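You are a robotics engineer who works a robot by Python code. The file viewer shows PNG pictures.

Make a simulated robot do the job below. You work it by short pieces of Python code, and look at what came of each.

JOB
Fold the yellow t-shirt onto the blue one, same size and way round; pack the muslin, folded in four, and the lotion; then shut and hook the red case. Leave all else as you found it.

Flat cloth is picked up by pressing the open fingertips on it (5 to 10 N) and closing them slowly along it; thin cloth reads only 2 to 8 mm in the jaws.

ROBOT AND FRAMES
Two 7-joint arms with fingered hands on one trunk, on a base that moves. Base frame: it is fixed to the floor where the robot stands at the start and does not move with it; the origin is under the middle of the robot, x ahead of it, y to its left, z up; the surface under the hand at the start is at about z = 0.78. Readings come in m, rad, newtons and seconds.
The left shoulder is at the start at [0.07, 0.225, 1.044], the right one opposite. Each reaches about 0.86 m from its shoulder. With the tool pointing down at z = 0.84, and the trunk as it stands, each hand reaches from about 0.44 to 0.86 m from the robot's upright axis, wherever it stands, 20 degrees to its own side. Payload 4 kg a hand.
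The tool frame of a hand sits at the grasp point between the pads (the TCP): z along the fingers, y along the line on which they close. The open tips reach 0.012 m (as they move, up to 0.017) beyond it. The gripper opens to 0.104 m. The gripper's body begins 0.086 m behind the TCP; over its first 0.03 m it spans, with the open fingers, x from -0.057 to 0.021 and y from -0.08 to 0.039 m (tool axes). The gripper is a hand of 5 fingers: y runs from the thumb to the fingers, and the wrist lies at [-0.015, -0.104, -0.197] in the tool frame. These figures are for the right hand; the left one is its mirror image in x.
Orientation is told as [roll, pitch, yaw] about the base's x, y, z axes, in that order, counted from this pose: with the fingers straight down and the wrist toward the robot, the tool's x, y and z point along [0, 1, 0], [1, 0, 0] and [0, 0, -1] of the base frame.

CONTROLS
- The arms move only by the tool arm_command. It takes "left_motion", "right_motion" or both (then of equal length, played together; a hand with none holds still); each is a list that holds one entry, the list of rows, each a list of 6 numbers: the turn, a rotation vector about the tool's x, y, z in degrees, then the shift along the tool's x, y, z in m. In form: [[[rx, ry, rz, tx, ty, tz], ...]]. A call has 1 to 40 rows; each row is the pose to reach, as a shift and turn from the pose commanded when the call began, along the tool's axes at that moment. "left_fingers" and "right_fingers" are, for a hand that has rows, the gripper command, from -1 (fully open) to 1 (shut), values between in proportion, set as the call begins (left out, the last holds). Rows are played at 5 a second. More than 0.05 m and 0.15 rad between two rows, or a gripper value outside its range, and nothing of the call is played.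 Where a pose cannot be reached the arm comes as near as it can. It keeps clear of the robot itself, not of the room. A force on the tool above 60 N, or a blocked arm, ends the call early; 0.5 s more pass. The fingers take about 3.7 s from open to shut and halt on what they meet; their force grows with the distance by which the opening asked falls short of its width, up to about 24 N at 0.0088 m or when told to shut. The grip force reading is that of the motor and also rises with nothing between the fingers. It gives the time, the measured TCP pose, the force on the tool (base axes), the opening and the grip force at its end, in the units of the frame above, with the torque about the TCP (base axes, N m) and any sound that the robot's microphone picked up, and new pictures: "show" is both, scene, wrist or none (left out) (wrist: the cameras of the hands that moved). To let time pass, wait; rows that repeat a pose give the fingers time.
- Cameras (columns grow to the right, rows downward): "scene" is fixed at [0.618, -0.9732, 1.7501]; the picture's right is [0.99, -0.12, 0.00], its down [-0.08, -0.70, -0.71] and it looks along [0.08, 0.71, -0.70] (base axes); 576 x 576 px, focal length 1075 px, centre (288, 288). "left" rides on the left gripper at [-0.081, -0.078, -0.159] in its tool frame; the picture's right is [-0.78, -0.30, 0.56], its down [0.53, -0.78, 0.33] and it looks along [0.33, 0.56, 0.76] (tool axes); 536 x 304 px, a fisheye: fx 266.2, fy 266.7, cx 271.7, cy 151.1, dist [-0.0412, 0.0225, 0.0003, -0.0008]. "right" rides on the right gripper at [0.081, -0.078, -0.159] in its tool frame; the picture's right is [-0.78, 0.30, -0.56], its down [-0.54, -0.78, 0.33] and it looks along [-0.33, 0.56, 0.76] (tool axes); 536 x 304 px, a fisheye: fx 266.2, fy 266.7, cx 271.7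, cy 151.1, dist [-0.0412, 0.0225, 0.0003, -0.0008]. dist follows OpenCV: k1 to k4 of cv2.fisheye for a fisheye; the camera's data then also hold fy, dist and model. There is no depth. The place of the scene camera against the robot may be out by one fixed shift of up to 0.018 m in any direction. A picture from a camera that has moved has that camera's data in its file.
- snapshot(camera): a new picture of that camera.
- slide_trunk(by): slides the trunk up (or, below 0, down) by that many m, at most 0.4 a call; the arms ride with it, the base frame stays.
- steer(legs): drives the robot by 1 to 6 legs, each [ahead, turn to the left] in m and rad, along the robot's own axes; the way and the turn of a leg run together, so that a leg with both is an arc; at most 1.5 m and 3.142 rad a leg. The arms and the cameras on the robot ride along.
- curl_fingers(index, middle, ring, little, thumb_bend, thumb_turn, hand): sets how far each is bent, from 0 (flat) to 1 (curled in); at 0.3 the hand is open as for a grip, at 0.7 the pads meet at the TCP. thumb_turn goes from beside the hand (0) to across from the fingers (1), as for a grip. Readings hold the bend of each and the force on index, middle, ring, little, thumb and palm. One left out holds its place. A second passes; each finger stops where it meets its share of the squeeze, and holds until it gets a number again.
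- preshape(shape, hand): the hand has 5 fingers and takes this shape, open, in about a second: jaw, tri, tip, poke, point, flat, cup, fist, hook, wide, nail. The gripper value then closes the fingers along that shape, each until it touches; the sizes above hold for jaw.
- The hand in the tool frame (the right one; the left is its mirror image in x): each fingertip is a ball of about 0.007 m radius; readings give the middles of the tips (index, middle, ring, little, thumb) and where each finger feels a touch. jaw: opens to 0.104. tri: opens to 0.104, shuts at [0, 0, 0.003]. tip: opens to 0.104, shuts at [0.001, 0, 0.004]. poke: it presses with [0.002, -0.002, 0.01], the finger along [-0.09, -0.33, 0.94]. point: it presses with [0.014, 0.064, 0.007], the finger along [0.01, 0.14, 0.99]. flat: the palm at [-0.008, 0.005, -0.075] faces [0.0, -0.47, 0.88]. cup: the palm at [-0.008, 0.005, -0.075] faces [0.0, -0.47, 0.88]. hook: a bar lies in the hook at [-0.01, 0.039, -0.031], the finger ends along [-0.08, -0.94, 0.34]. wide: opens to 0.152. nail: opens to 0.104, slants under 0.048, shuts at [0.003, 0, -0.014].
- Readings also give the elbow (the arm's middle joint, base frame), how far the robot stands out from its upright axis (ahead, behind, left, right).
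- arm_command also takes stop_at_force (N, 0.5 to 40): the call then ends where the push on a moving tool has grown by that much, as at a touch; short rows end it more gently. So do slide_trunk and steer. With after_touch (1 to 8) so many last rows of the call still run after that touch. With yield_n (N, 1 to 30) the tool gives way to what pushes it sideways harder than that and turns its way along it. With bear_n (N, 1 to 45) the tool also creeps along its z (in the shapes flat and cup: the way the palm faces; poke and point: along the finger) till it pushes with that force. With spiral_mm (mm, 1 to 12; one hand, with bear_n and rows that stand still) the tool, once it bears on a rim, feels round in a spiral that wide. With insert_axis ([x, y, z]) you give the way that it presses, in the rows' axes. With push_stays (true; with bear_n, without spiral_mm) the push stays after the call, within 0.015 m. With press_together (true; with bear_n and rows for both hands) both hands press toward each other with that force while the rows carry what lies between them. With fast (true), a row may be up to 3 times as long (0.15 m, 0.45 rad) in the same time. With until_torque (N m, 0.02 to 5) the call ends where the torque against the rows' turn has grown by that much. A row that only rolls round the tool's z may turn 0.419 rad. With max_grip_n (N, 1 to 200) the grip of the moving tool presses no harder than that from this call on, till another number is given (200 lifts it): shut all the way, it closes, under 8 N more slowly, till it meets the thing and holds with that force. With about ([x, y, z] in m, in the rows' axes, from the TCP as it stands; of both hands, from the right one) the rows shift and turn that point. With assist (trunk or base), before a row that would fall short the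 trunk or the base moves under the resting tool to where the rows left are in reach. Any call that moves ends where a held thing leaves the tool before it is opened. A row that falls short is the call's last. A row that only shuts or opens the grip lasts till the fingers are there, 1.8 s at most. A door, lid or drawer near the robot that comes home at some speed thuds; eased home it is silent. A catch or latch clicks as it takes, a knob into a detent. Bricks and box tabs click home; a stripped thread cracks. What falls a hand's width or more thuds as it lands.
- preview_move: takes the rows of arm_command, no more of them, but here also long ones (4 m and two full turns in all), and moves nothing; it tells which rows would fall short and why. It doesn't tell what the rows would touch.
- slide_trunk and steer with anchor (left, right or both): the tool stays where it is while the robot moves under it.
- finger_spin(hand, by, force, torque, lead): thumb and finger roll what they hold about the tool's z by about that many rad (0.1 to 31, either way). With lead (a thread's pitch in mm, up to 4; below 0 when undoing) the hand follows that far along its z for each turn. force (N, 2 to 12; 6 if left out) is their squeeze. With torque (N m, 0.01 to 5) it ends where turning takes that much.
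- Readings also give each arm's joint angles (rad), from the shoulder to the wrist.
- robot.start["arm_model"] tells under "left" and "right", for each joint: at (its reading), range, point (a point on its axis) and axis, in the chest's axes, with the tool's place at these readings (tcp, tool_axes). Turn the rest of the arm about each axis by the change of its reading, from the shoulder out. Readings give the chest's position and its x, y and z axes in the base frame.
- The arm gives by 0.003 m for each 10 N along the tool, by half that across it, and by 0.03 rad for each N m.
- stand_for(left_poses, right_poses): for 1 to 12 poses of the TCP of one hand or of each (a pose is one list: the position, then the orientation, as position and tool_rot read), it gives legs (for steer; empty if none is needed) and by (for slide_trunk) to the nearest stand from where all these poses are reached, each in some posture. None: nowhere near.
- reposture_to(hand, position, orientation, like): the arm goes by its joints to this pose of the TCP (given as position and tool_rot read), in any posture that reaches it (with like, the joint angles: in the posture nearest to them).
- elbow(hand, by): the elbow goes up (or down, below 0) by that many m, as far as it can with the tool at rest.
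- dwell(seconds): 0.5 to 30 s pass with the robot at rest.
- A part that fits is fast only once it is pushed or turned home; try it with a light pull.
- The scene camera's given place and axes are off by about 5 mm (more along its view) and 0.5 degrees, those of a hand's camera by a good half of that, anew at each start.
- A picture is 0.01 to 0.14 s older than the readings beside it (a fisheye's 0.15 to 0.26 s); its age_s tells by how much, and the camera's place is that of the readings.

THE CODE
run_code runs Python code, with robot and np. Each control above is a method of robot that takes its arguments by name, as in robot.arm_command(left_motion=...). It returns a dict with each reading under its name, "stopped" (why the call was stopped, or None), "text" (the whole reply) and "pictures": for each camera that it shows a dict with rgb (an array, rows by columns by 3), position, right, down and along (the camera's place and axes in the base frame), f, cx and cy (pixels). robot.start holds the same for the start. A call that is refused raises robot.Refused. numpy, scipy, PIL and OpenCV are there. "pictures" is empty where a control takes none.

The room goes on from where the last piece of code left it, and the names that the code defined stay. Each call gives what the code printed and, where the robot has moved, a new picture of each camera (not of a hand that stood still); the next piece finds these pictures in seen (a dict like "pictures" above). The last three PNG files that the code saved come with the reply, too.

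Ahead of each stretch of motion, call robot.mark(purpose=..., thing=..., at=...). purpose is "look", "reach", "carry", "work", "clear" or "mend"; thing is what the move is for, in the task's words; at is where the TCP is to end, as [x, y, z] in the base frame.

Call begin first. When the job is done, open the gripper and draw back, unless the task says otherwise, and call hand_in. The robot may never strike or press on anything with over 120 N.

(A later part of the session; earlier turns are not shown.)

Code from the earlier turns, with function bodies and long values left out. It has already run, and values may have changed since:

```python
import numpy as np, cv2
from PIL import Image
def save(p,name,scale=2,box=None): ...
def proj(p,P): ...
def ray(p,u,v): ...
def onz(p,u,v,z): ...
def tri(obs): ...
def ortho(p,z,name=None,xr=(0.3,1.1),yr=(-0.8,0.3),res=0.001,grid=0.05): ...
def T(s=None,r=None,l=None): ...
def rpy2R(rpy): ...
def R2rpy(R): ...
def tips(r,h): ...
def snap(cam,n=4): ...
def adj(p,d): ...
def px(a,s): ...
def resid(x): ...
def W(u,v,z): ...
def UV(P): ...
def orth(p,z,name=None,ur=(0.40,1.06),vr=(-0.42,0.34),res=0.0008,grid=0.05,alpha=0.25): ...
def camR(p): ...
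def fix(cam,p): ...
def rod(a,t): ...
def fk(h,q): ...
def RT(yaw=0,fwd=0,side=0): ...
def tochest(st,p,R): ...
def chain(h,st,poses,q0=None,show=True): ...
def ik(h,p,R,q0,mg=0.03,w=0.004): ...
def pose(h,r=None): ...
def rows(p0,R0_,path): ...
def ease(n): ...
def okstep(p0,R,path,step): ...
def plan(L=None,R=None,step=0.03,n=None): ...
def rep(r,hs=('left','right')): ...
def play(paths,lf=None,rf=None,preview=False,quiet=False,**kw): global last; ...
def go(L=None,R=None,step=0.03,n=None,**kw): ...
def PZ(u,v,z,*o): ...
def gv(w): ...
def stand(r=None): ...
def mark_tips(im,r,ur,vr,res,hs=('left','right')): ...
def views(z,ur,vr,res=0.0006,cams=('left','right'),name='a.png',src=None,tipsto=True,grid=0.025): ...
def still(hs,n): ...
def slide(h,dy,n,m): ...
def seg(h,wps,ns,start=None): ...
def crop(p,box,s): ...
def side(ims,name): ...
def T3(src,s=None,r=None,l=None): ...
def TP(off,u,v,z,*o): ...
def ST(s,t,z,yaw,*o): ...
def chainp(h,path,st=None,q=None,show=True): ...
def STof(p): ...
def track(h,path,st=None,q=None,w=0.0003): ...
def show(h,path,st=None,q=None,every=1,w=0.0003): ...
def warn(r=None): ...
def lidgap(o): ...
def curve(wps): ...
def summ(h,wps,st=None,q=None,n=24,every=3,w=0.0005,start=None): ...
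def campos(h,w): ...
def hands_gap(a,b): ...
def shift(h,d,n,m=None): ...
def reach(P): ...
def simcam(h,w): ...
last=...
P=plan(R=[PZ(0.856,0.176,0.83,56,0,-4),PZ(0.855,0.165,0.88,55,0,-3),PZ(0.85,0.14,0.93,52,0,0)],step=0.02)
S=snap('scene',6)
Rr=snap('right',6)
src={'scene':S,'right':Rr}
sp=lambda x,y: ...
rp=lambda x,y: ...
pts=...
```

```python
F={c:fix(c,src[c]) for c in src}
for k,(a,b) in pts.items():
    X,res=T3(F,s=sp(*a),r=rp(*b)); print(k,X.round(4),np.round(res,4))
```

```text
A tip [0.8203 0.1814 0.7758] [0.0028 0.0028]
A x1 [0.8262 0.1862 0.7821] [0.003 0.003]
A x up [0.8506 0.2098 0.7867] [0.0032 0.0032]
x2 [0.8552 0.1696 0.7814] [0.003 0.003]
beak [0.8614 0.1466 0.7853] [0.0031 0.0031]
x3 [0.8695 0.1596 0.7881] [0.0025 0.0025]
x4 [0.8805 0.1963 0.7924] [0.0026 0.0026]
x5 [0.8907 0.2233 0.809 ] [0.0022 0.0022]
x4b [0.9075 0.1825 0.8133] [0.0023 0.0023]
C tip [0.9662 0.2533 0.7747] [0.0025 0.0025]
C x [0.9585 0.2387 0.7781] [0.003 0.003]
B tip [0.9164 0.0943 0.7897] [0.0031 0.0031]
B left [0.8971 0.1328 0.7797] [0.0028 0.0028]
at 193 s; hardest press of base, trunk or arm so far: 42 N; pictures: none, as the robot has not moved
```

```python
def tipplan(ims_src,z,ur,vr,res,poses,name='a.png',cams=None):
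    from PIL import ImageDraw
    ims=[]
    for c in (cams or ims_src):
        im=Image.fromarray(orth(fix(c,ims_src[c]),z,None,ur,vr,res,grid=0.025)); d=ImageDraw.Draw(im)
        for h,(p,R),w in poses:
            s=1 if h=='right' else -1; y=w/2+0.008
            for t,col in (((0.006*s,y,0.004),'red'),((-0.011*s,y,0.004),'red'),((-0.028*s,y,0),'orange'),((0,-y,0.003),'blue')):
                q=UV(p+R@np.array(t)); x_=(q[0]-ur[0])/res; y_=(vr[1]-q[1])/res; r_=0.007/res
                d.ellipse([x_-r_,y_-r_,x_+r_,y_+r_],outline=col)
        ims.append(np.array(im))
    Image.fromarray(np.hstack(ims)).save(name)
G=PZ(0.843,0.184,0.791,80,0,0)
tipplan(src,0.783,(0.79,0.92),(0.12,0.25),0.00025,[('right',G,0.024)])
for zc in (1.174,1.12,1.09):
    st=list(stand()); st[3]=zc
    summ('right',[PZ(0.843,0.184,0.84,80,0,0),G],st=tuple(st),n=12,every=4)
```

```text
right (e0.000 m0.78 g0.16) (e0.000 m0.38 g0.14) (e0.013 m0.09 g0.15) | q [ 1.25  0.18 -1.07  0.13  1.66 -0.88 -1.04] el [ 0.57 -0.09  1.08]
  right (e0.000 m0.82 g0.16) (e0.000 m0.52 g0.14) (e0.002 m0.09 g0.14) | q [ 1.33  0.19 -1.1   0.13  1.66 -0.97 -0.99] el [ 0.58 -0.08  1.05]
  right (e0.000 m0.82 g0.16) (e0.000 m0.56 g0.14) (e0.000 m0.30 g0.14) | q [ 1.34  0.28 -1.15  0.34  1.63 -1.   -0.83] el [ 0.6  -0.11  1.02]
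at 193 s; hardest press of base, trunk or arm so far: 42 N; pictures: a.png
```

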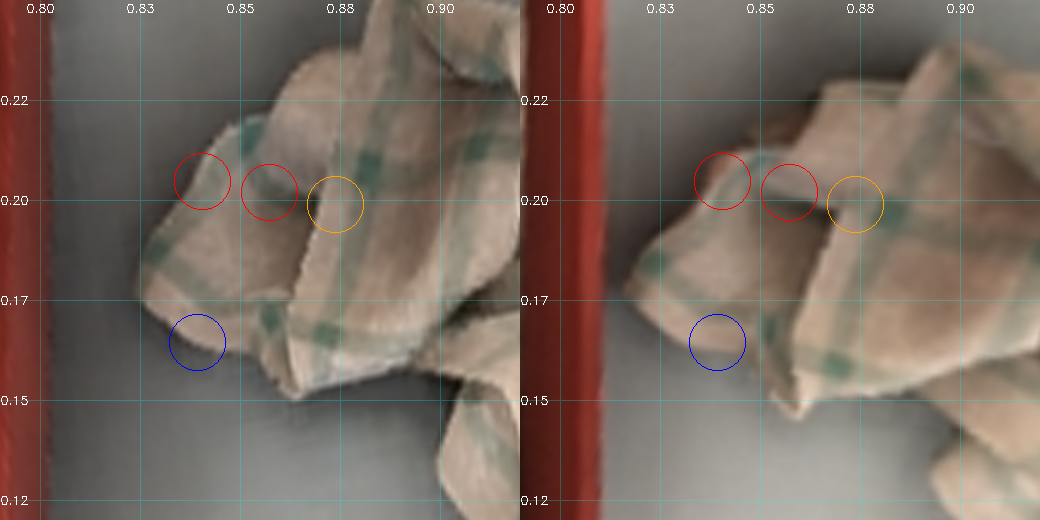

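```python
robot.mark(purpose='mend',thing='muslin',at=W(0.843,0.188,0.792).tolist())
last=robot.slide_trunk(by=-0.07); rep(last)
P=plan(R=[PZ(0.846,0.175,0.845,68,0,0),PZ(0.843,0.188,0.812,74,0,0)],step=0.02,n=8)
show('right',P['right'],every=4)
if reach(P):
    play(P,rf=gv(0.026),show='both')
    S=snap('scene',4); Rr=snap('right',4); src={'scene':S,'right':Rr}
    views(0.783,(0.79,0.92),(0.12,0.25),res=0.00025,cams=('scene','right'),name='a.png',src=src)
    save(Rr,'r.png',4,(150,110,350,304)); save(S,'s.png',5,(365,280,545,430))
```

```text
t 194.7 stopped: None
  left [0.3025 0.1112 0.7044] side,-fwd,yaw [-0.2 -0.2 35.2] F [-1.3, 2.2, -0.4] w 0.0204 ff [0.0, 0.0, 0.0, 0.0, 0.1, 0.1]
  right [0.8508 0.1397 0.8575] side,-fwd,yaw [ 0.   0.4 52.3] F [-0.2, 1.0, -0.2] w 0.0 ff [0.0, 0.1, 0.0, 0.0, 0.0, 0.1]
right err 0.000 mg 0.77 [ 1.4   0.52 -1.38  0.81  1.49 -0.91 -0.17] el [ 0.62 -0.18  1.06] wr [0.81 0.07 1.05] lidgap 0.156
right err 0.000 mg 0.47 [ 1.35  0.35 -1.27  0.5   1.62 -0.93 -0.6 ] el [ 0.61 -0.13  1.04] wr [0.83 0.08 1.01] lidgap 0.139
t 196.8 stopped: None
  right [0.8432 0.1877 0.8106] side,-fwd,yaw [-0.2  0.  73.6] F [0.6, 0.9, 1.1] w 0.0256 ff [0.0, 0.0, 0.0, 0.1, 0.0, 0.1]
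at 197 s; hardest press of base, trunk or arm so far: 42 N; pictures: scene, right, left, a.png, r.png, s.png
```

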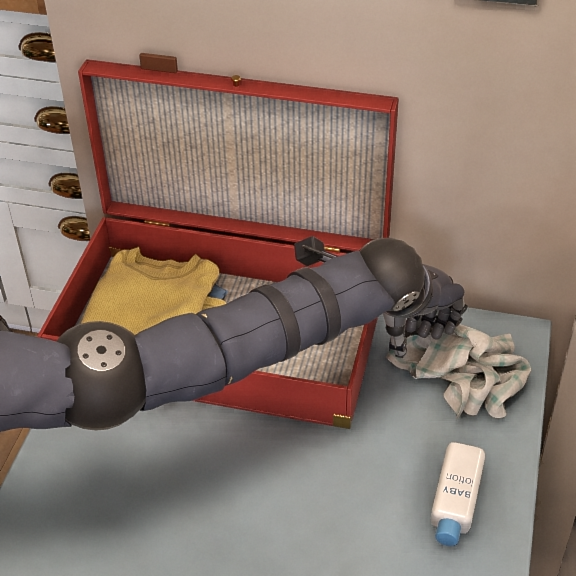

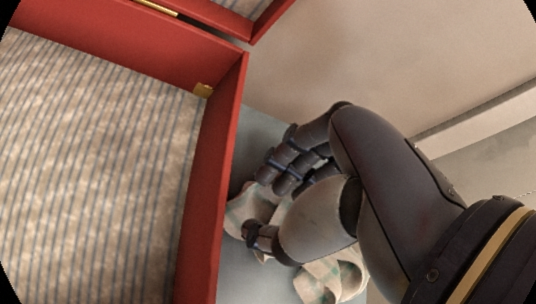

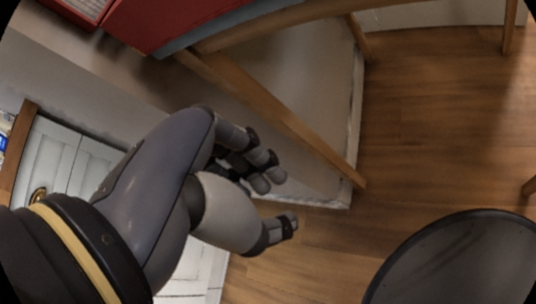

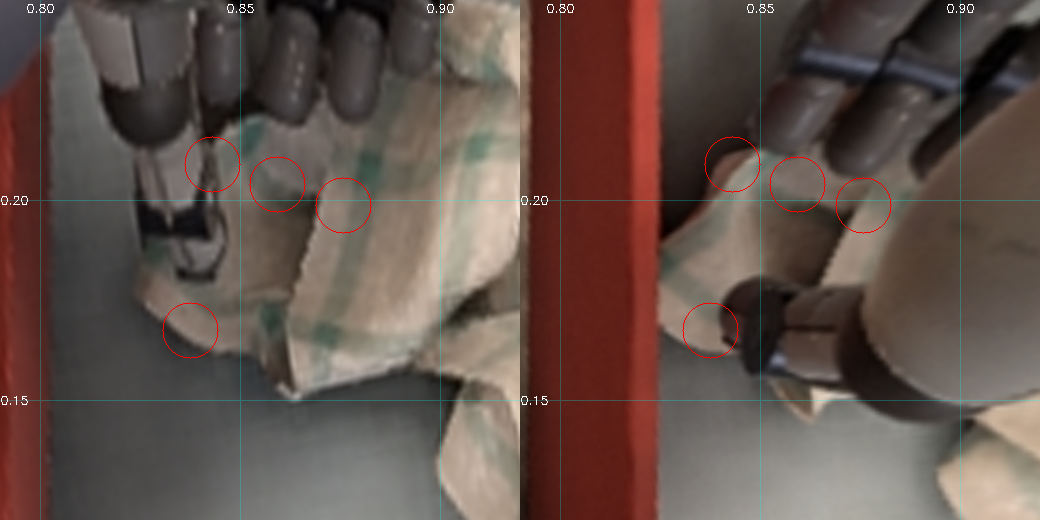

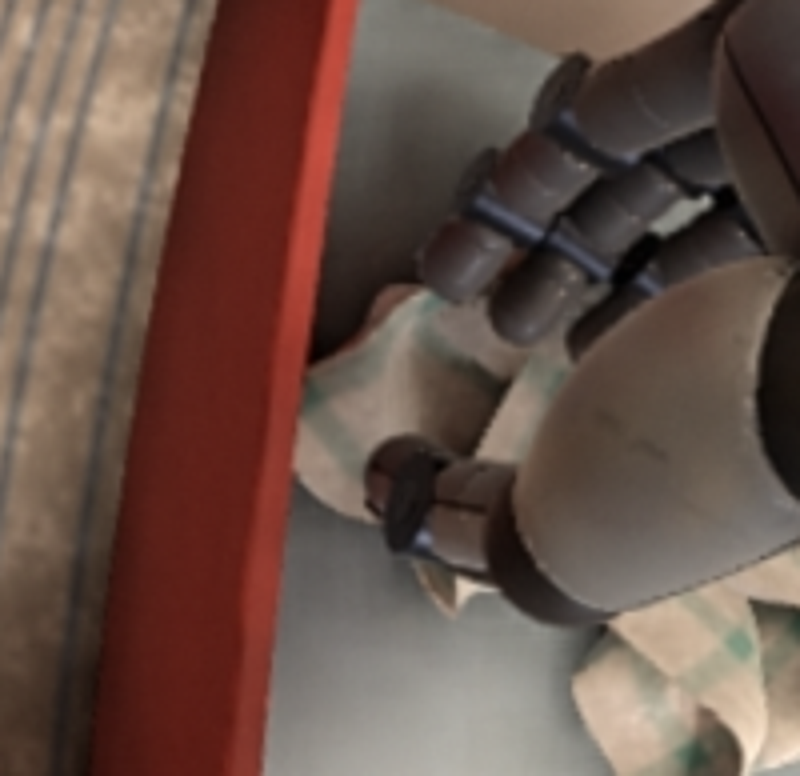

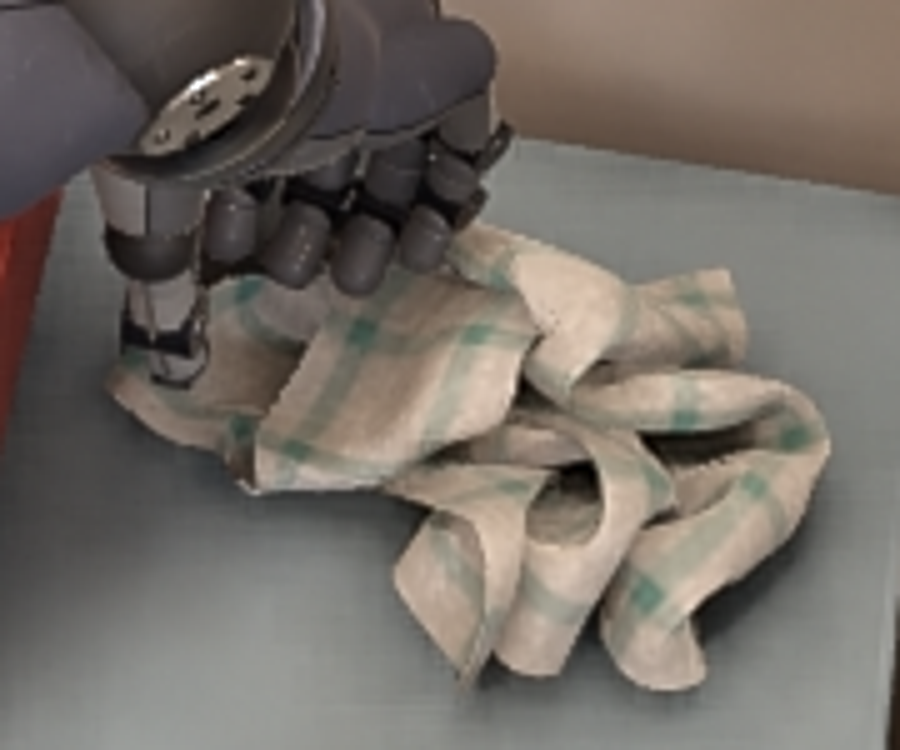

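```python
P={'right':seg('right',[PZ(0.8455,0.189,0.7935,74,0,0)],[3])}
play(P)
play(still(['right'],6),bear_n=8,show='both')
a=crop(last['pictures']['right'],(190,150,330,290),4); a2=crop(last['pictures']['scene'],(375,300,487,412),5)
play(still(['right'],9),rf=1,bear_n=8,show='both')
b=crop(last['pictures']['right'],(190,150,330,290),4); b2=crop(last['pictures']['scene'],(375,300,487,412),5)
side([a,b],'r.png'); side([a2,b2],'s.png'); print(last['right_fingertips'],last['right_grip_force'])
```

```text
t 197.9 stopped: None
  right [0.8445 0.1888 0.7933] side,-fwd,yaw [ 0.3  0.3 74.1] F [1.5, 1.5, 1.5] w 0.0257 ff [0.0, 0.0, 0.0, 0.0, 0.1, 0.0]
t 199.7 stopped: None
  right [0.8451 0.1896 0.7909] side,-fwd,yaw [ 0.1  0.  74. ] F [-0.1, 0.5, 8.4] w 0.0264 ff [0.0, 0.0, 0.0, 0.1, 0.0, 0.0]
t 203.0 stopped: None
  right [0.8455 0.1896 0.7909] side,-fwd,yaw [ 0.1 -0.1 74.1] F [0.6, 1.4, 7.7] w 0.0 ff [0.0, 0.0, 0.1, 0.0, 0.2, 0.0]
[[0.0061, 0.0035, 0.0031], [-0.012, 0.0007, 0.0035], [-0.0281, -0.0001, 0.001], [-0.042, 0.0016, -0.011], [-0.0011, -0.0076, 0.0032]] 24.0
at 203 s; hardest press of base, trunk or arm so far: 42 N; pictures: scene, right, r.png, s.png
```

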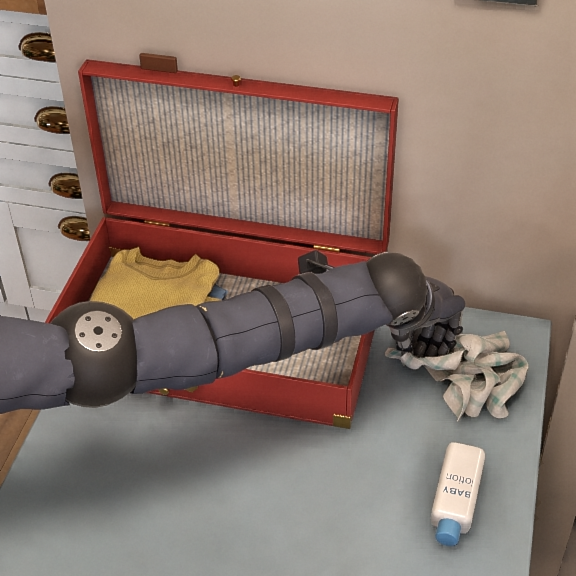

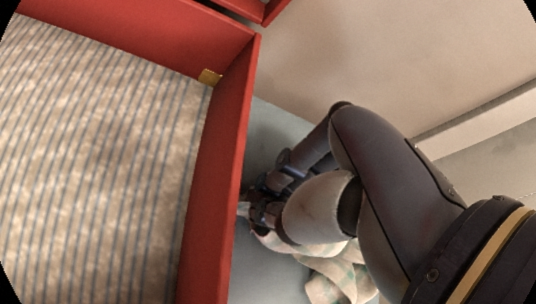

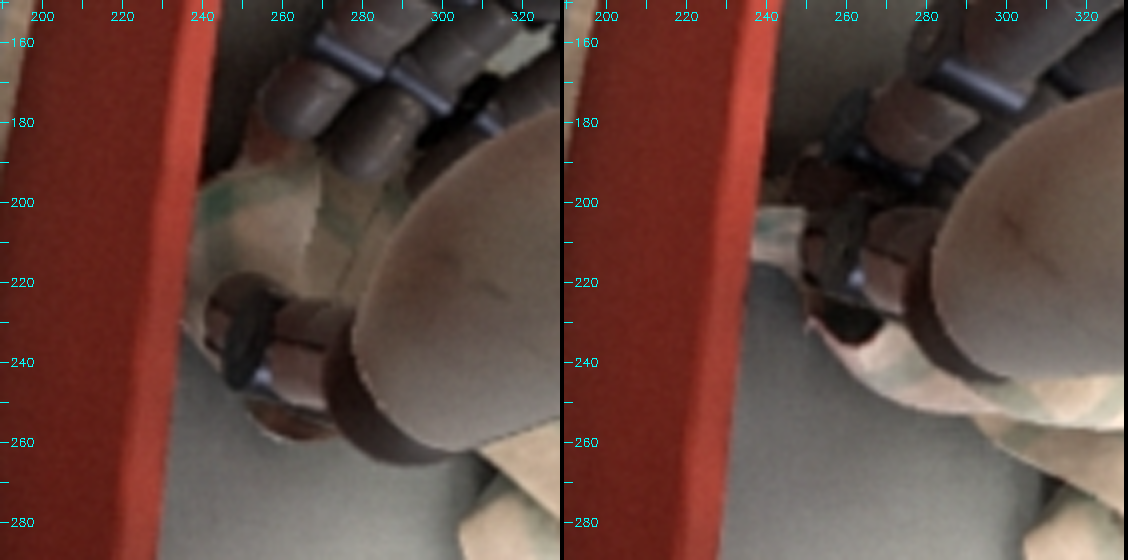

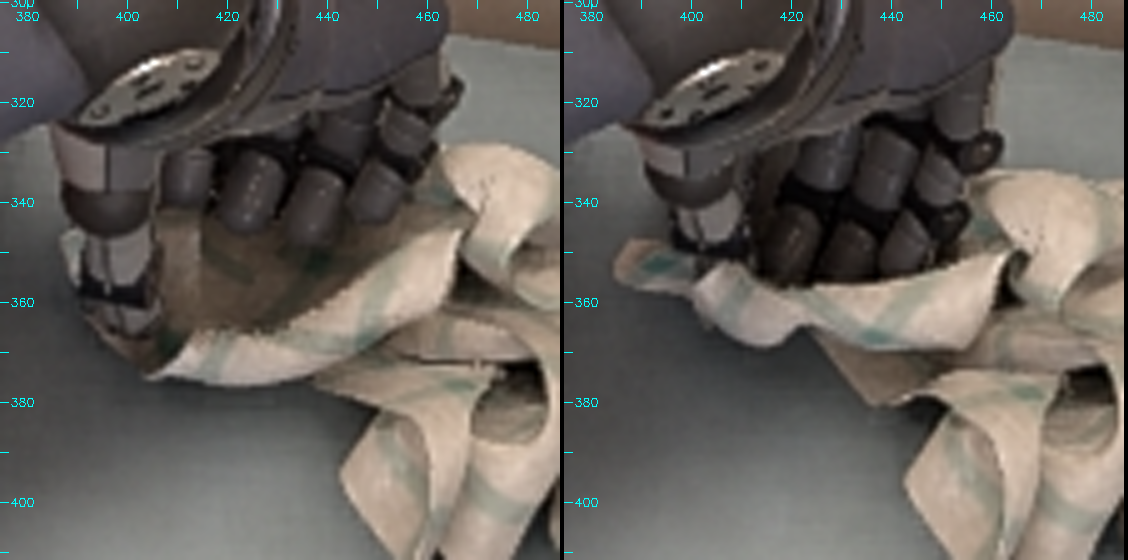

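```python
robot.mark(purpose='work',thing='muslin',at=W(0.845,0.19,1.0).tolist())
last=robot.slide_trunk(by=0.2); rep(last); print(last['right_grip_force'])
S=snap('scene',4); Rr=snap('right',4)
save(Rr,'r.png',2); save(S,'s.png',3,(300,100,576,460))
```

```text
t 206.1 stopped: None
  left [0.303  0.1108 0.9034] side,-fwd,yaw [-0.2 -0.2 35.2] F [-0.8, 1.0, 0.3] w 0.0204 ff [0.1, 0.0, 0.0, 0.1, 0.0, 0.0]
  right [0.8454 0.1894 0.9838] side,-fwd,yaw [ 0.2  0.1 74.1] F [0.6, 1.1, -0.4] w 0.0 ff [0.0, 0.1, 0.0, 0.1, 0.0, 0.1]
23.9
at 206 s; hardest press of base, trunk or arm so far: 42 N; pictures: scene, right, left, r.png, s.png
```

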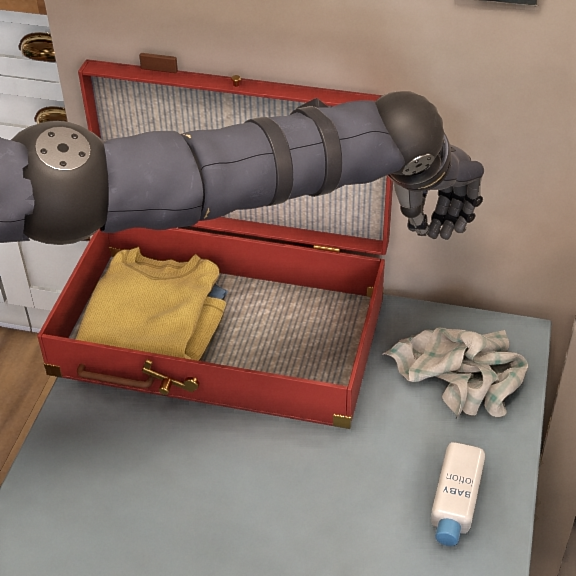

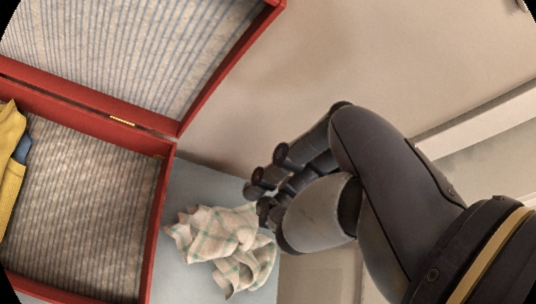

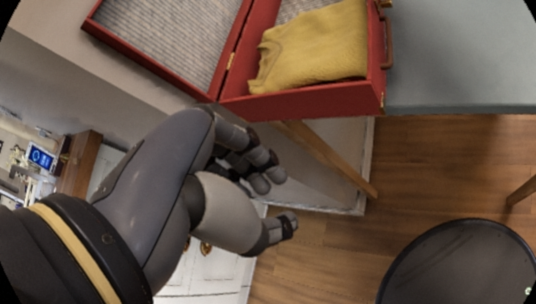

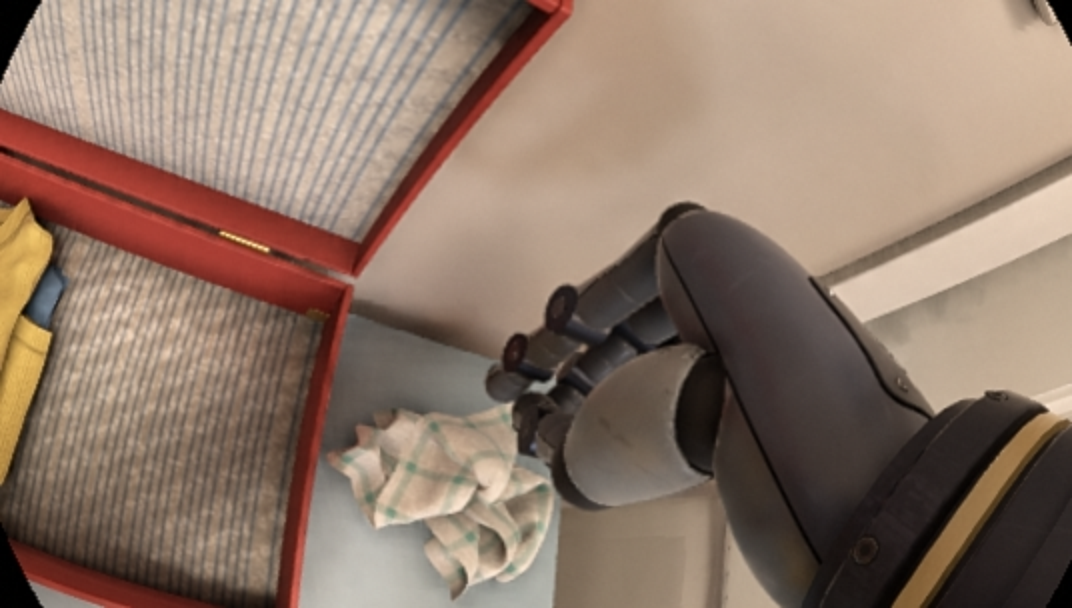

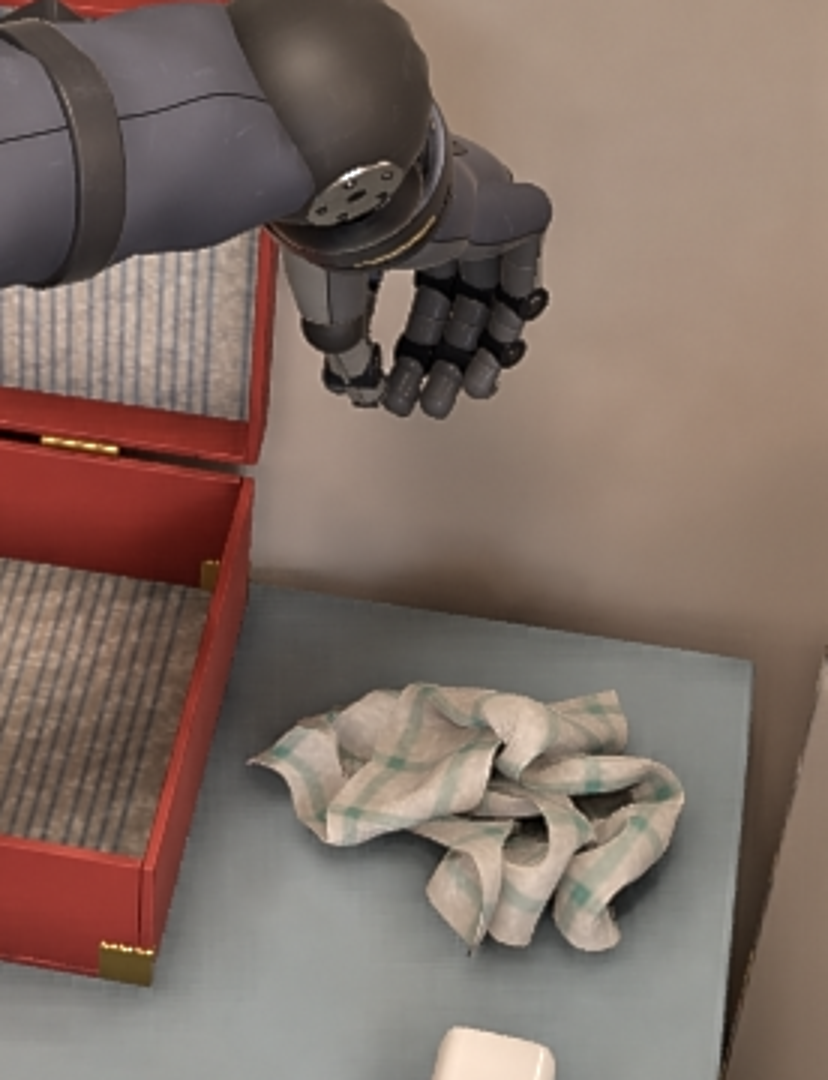

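```python
print(last['right_fingertips'],last['right_bend'],last['right_grip_force'],last['right_grip_width'],last['right_finger forces'])
print([k for k in last])
print(last['text'][-700:])
src={'scene':S,'right':Rr}
side([crop(Rr,(230,150,310,240),6),crop(S,(390,180,480,250),6)],'r.png')
save(S,'s.png',7,(375,305,540,430))
views(0.787,(0.80,1.02),(0.07,0.28),res=0.0004,cams=('scene','right'),name='a.png',src=src,tipsto=False)
```

```text
[[0.0089, 0.003, 0.0035], [-0.0126, 0.0038, 0.0048], [-0.0281, 0.0032, 0.0004], [-0.0423, 0.0047, -0.012], [-0.0029, -0.0007, -0.0006]] [0.7, 0.7, 0.71, 0.71, 0.75, 1.0] 23.9 0.0 [0.0, 0.1, 0.0, 0.1, 0.0, 0.1]
['stopped', 'text', 'clock', 'left_position', 'left_tool_rot', 'left_contact_force', 'left_moment', 'left_grip_width', 'left_grip_force', 'left_shape', 'left_bend', 'left_finger forces', 'left_fingertips', 'left_joint angles', 'left_elbow', 'right_position', 'right_tool_rot', 'right_contact_force', 'right_moment', 'right_grip_width', 'right_grip_force', 'right_shape', 'right_bend', 'right_finger forces', 'right_fingertips', 'right_joint angles', 'right_elbow', 'trunk travel left (down, up)', 'robot x, y, heading', 'stands out', 'chest position', 'chest axes', 'hardest press of base, trunk or arm so far', 'pictures']
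grip_force: 23.9
right_shape: jaw
right_bend: [0.7, 0.7, 0.71, 0.71, 0.75, 1.0]
right_finger forces: [0.0, 0.1, 0.0, 0.1, 0.0, 0.1]
right_fingertips: [[0.0089, 0.003, 0.0035], [-0.0126, 0.0038, 0.0048], [-0.0281, 0.0032, 0.0004], [-0.0423, 0.0047, -0.012], [-0.0029, -0.0007, -0.0006]]
right_joint angles: [1.328, 0.248, -1.223, 0.291, 1.66, -0.909, -0.747]
right_elbow: [0.518, -0.298, 1.233]
trunk travel left (down, up): [-0.799, 0.141]
robot x, y, heading: [0.0582, -0.1566, 0.346]
stands out: [0.83, 0.27, 0.44, 0.36]
chest position: [0.0579, -0.1575, 1.3044]
chest axes: [[0.9413, 0.3375, -0.0005], [-0.3375, 0.9413, 0.0002], [0.0005, 0.0, 1.0]]
hardest press of base, trunk or arm so far: 42 N
at 206 s; hardest press of base, trunk or arm so far: 42 N; pictures: r.png, s.png, a.png
```

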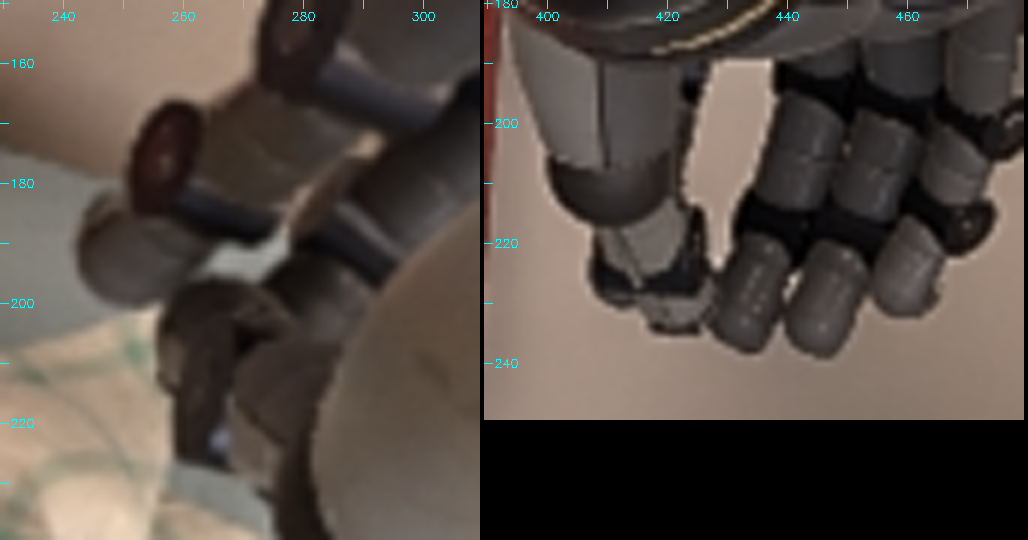

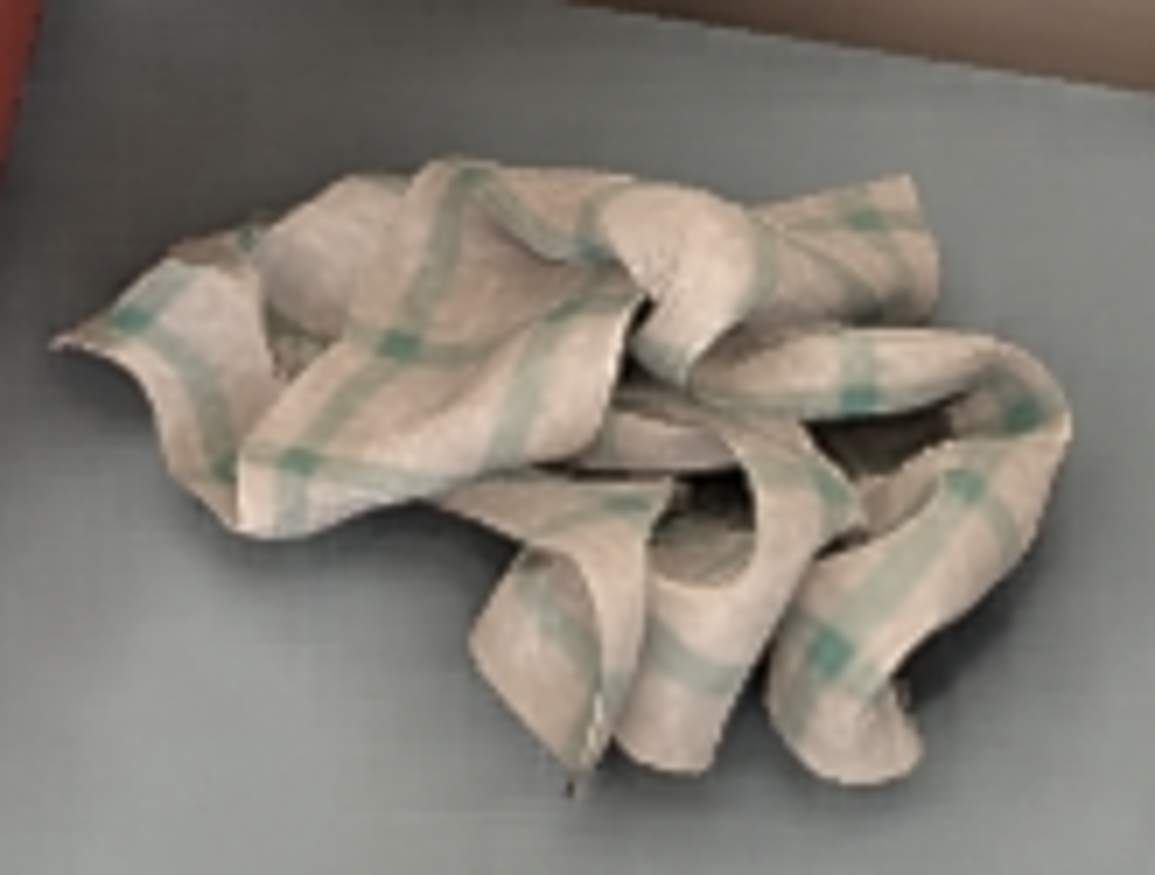

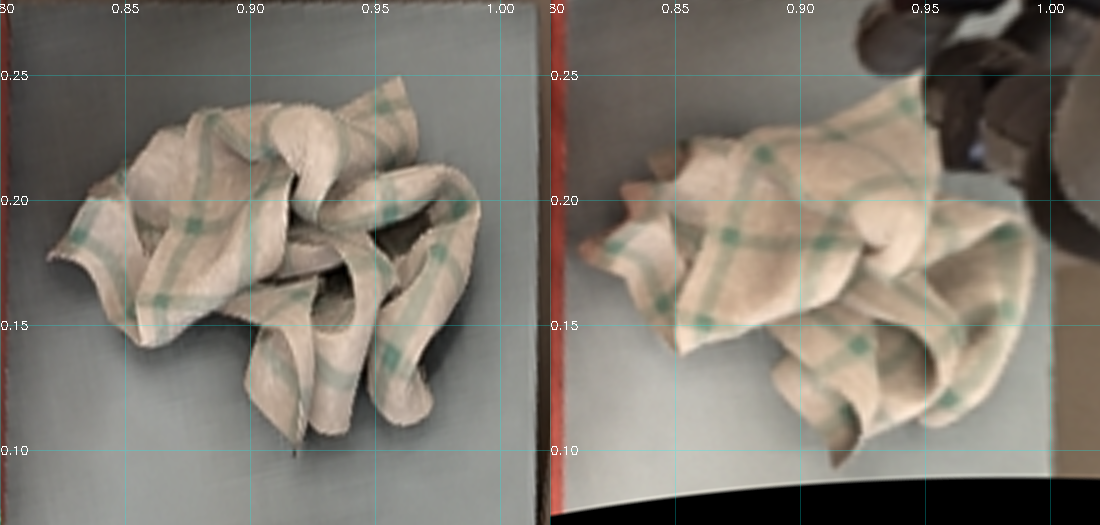

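```python
G=PZ(0.862,0.187,0.795,62,0,0)
tipplan(src,0.787,(0.79,0.94),(0.11,0.26),0.0003,[('right',G,0.05)],name='a.png')
st=list(stand()); st[3]=1.124
summ('right',[G],st=tuple(st),n=9,every=3,start=PZ(0.862,0.187,0.83,62,0,0))
```

```text
right (e0.000 m0.43 g0.13) (e0.000 m0.39 g0.13) (e0.000 m0.32 g0.13) | q [ 1.3   0.27 -1.21  0.36  1.48 -0.82 -0.44] el [ 0.59 -0.11  1.04]
at 206 s; hardest press of base, trunk or arm so far: 42 N; pictures: a.png
```

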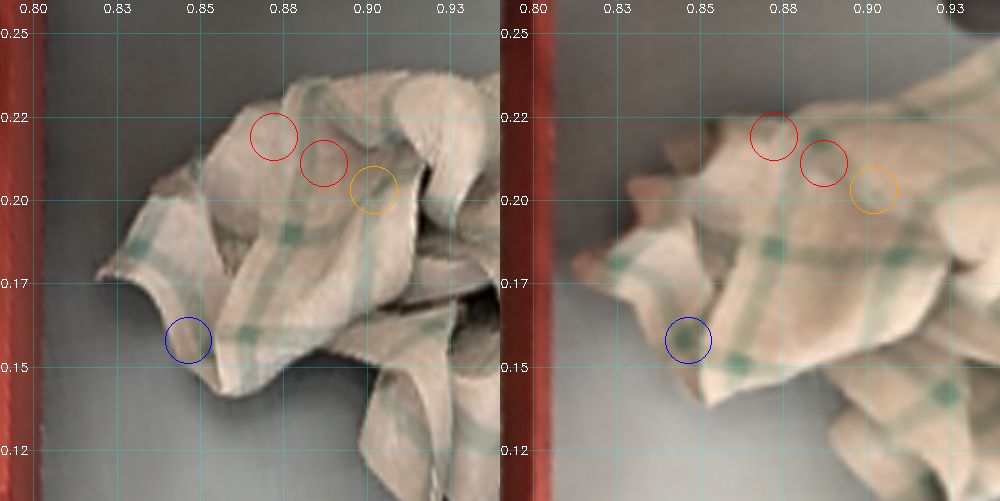

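```python
robot.mark(purpose='mend',thing='muslin',at=W(0.876,0.183,0.793).tolist())
last=robot.slide_trunk(by=-0.14); rep(last)
st=list(stand()); st[3]-=0.07
print(pose('right')[0], stand())
summ('right',[PZ(0.876,0.183,0.794,58,0,0)],st=tuple(st),n=9,every=3,start=PZ(0.876,0.183,0.83,58,0,0))
```

```text
t 208.3 stopped: None
  left [0.3024 0.111  0.7644] side,-fwd,yaw [-0.3 -0.2 35.2] F [-0.5, 1.3, -1.0] w 0.0204 ff [0.0, 0.0, 0.0, 0.0, 0.1, 0.0]
  right [0.8452 0.189  0.8459] side,-fwd,yaw [ 0.2  0.1 74.1] F [0.0, 1.2, 0.4] w 0.0017 ff [0.0, 0.0, 0.1, 0.1, 0.1, 0.0]
[ 0.8589 -0.1115  0.8459] (np.float64(0.1083), np.float64(-0.1273), np.float64(39.82433971152648), 1.1636)
  right (e0.000 m0.41 g0.14) (e0.000 m0.38 g0.14) (e0.000 m0.33 g0.14) | q [ 1.35  0.29 -1.25  0.36  1.46 -0.85 -0.34] el [ 0.6  -0.11  1.03]
at 208 s; hardest press of base, trunk or arm so far: 42 N; pictures: scene, right, left
```

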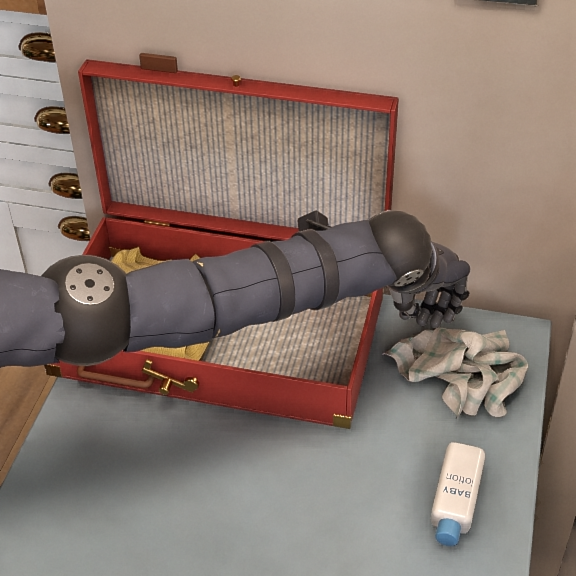

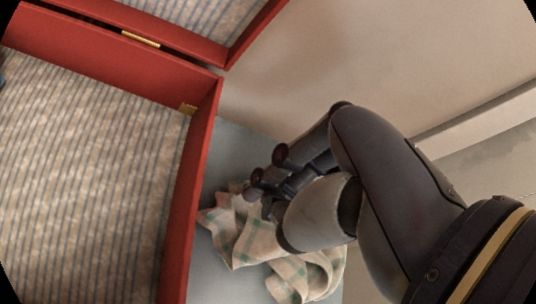

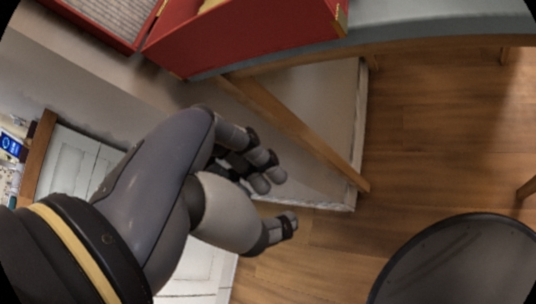

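```python
P=plan(R=[PZ(0.875,0.183,0.848,57,0,0)],step=0.02,n=7)
show('right',P['right'],every=7)
if reach(P):
    play(P,rf=gv(0.05),max_grip_n=12)
    last=robot.slide_trunk(by=-0.05); rep(last)
    play(still(['right'],6),bear_n=7,show='both')
    a=crop(last['pictures']['right'],(190,140,340,290),4); a2=crop(last['pictures']['scene'],(375,295,495,415),5)
    side([a,a2],'r.png'); print(last['right_fingertips'])
```

```text
right err 0.000 mg 0.30 [ 1.34  0.27 -1.31  0.34  1.52 -0.81 -0.34] el [ 0.59 -0.11  1.1 ] wr [0.83 0.09 1.05] lidgap 0.135
t 210.2 stopped: None
  right [0.8745 0.1828 0.8478] side,-fwd,yaw [ 0.1  0.1 56.9] F [2.8, 1.5, 0.3] w 0.0501 ff [0.0, 0.1, 0.0, 0.0, 0.0, 0.1]
t 211.4 stopped: None
  left [0.3023 0.1113 0.7146] side,-fwd,yaw [-0.2 -0.2 35.2] F [-1.6, 1.7, -0.6] w 0.0204 ff [0.0, 0.0, 0.1, 0.0, 0.1, 0.1]
  right [0.8747 0.1833 0.7978] side,-fwd,yaw [ 0.1  0.  57. ] F [0.4, 0.5, 1.5] w 0.0499 ff [0.1, 0.0, 0.0, 0.1, 0.1, 0.1]
t 213.0 stopped: None
  right [0.8749 0.1837 0.7914] side,-fwd,yaw [ 0.1 -0.2 57. ] F [-0.2, 0.5, 3.6] w 0.0501 ff [0.1, 0.0, 0.0, 0.1, 0.0, 0.0]
[[0.006, 0.0323, 0.0046], [-0.0108, 0.032, 0.0045], [-0.0272, 0.0323, 0.0011], [-0.0432, 0.0345, -0.0122], [0.0003, -0.034, 0.0035]]
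at 213 s; hardest press of base, trunk or arm so far: 42 N; pictures: scene, right, left, r.png
```

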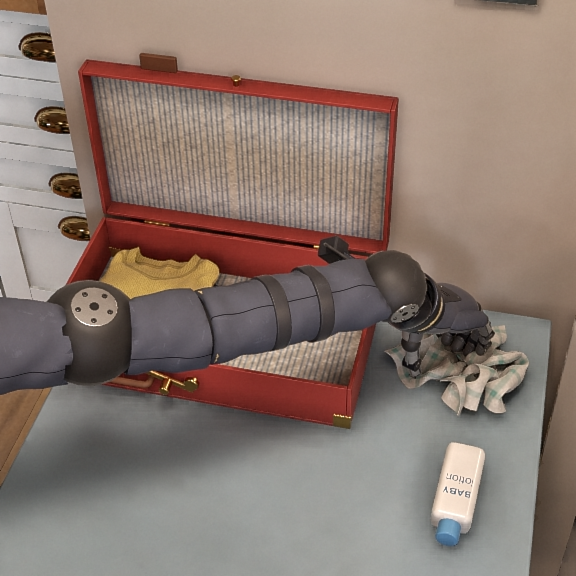

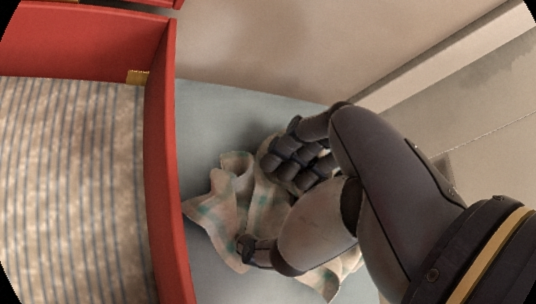

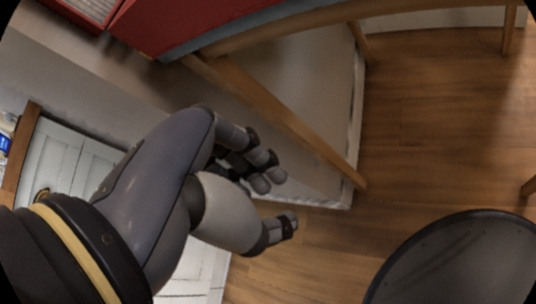

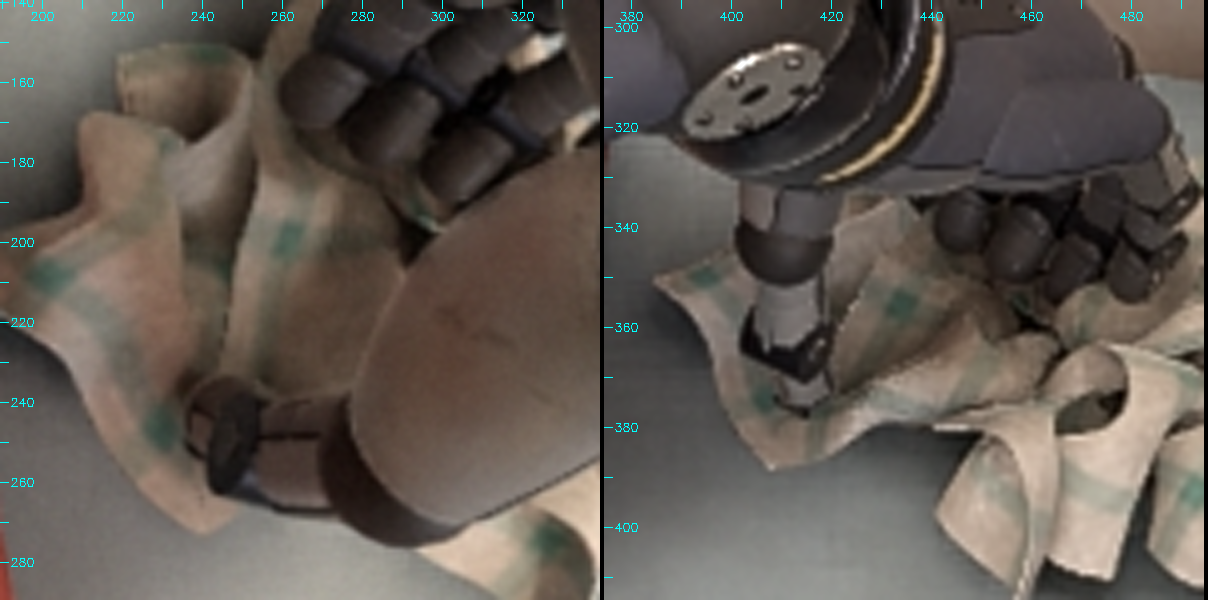

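```python
play(still(['right'],2),bear_n=6)
play(still(['right'],12),rf=1,bear_n=6,show='both')
print(last['right_fingertips'],last['right_grip_force'])
a=crop(last['pictures']['right'],(190,140,340,290),4); a2=crop(last['pictures']['scene'],(375,295,495,415),5)
side([a,a2],'r.png')
P=plan(R=[PZ(0.873,0.18,0.85,57,0,0)],step=0.012)
play(P,show='both'); print(last['right_fingertips'],last['right_grip_force'])
a=crop(last['pictures']['right'],(190,140,340,290),4); a2=crop(last['pictures']['scene'],(375,285,505,415),5)
side([a,a2],'s.png')
```

```text
t 213.8 stopped: None
  right [0.875  0.1839 0.7915] side,-fwd,yaw [ 0.1 -0.3 57. ] F [-0.9, 0.6, 4.9] w 0.0491 ff [0.1, 0.1, 0.0, 0.0, 0.0, 0.0]
t 219.0 stopped: None
  right [0.8745 0.1846 0.7928] side,-fwd,yaw [ 0.2 -0.2 57. ] F [0.3, 1.4, 6.2] w 0.0 ff [0.0, 0.0, 0.0, 0.0, 0.0, 0.0]
[[0.0061, 0.0059, 0.0053], [-0.0121, 0.0067, 0.0044], [-0.027, -0.0001, -0.0007], [-0.0424, 0.002, -0.0122], [0.0008, -0.0091, 0.0021]] 11.9
t 220.5 stopped: None
  right [0.8731 0.1787 0.8455] side,-fwd,yaw [ 0.  0. 57.] F [1.4, 1.1, 0.4] w 0.0 ff [0.1, 0.1, 0.0, 0.0, 0.0, 0.0]
[[0.0044, 0.007, 0.005], [-0.0101, 0.0066, 0.0035], [-0.027, -0.0001, -0.0007], [-0.0424, 0.002, -0.0122], [0.0004, -0.0084, 0.0025]] 12.3
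at 221 s; hardest press of base, trunk or arm so far: 42 N; pictures: scene, right, r.png, s.png
```

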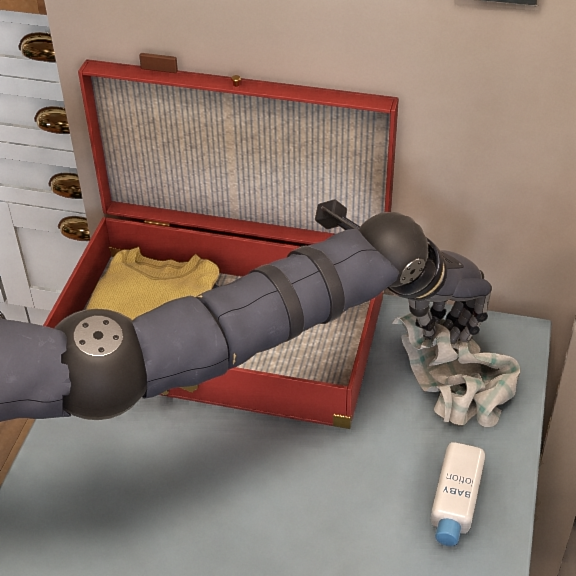

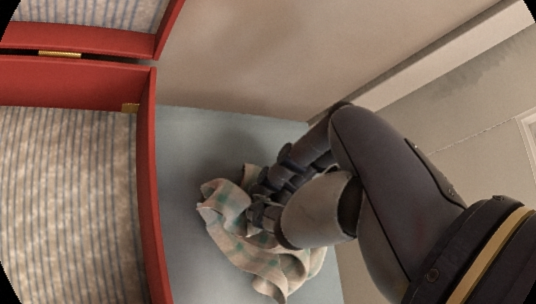

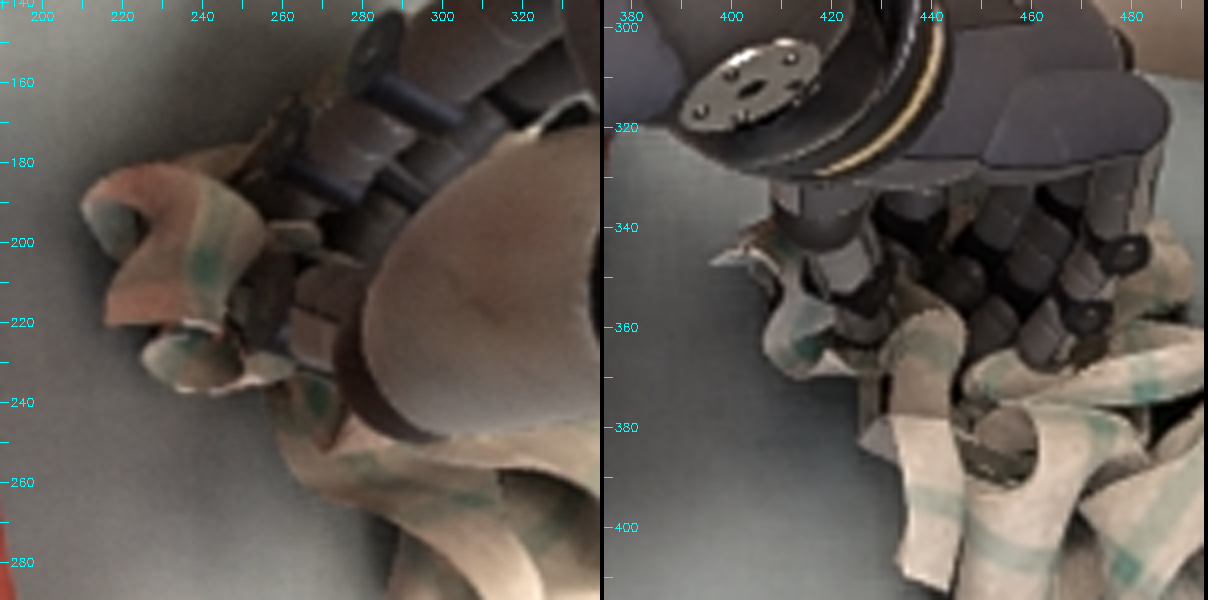

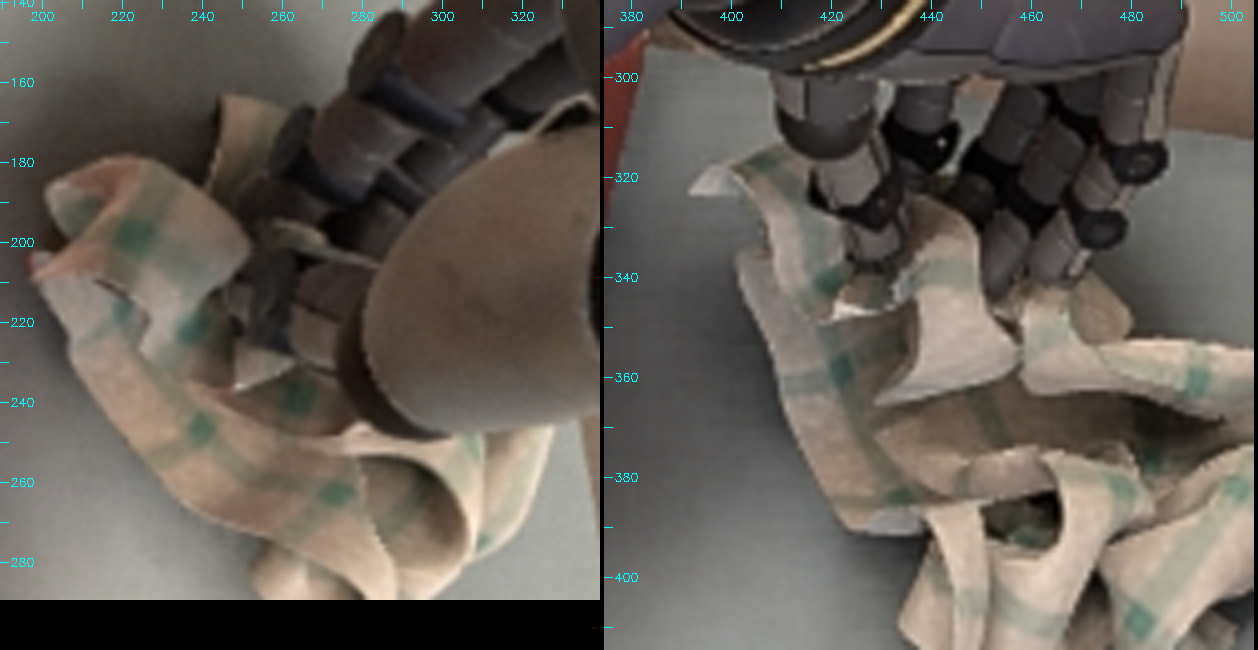

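```python
robot.mark(purpose='work',thing='muslin',at=W(0.873,0.179,1.12).tolist())
last=robot.slide_trunk(by=0.28); rep(last); print(last['right_fingertips'],last['right_grip_force'])
S=snap('scene',4); Rr=snap('right',4); Ll=snap('left',4)
save(Rr,'r.png',2); save(S,'s.png',3,(330,40,576,440))
```

```text
t 224.5 stopped: None
  left [0.302  0.1108 0.9936] side,-fwd,yaw [-0.2 -0.2 35.2] F [-0.4, 1.2, -1.5] w 0.0204 ff [0.0, 0.1, 0.0, 0.0, 0.0, 0.0]
  right [0.8737 0.1794 1.1249] side,-fwd,yaw [ 0.  0. 57.] F [0.1, 1.0, -1.1] w 0.0 ff [0.0, 0.0, 0.0, 0.0, 0.0, 0.0]
[[0.0044, 0.007, 0.005], [-0.0101, 0.0066, 0.0035], [-0.027, -0.0001, -0.0007], [-0.0424, 0.002, -0.0122], [0.0004, -0.0084, 0.0025]] 12.4
at 225 s; hardest press of base, trunk or arm so far: 42 N; pictures: scene, right, left, r.png, s.png
```

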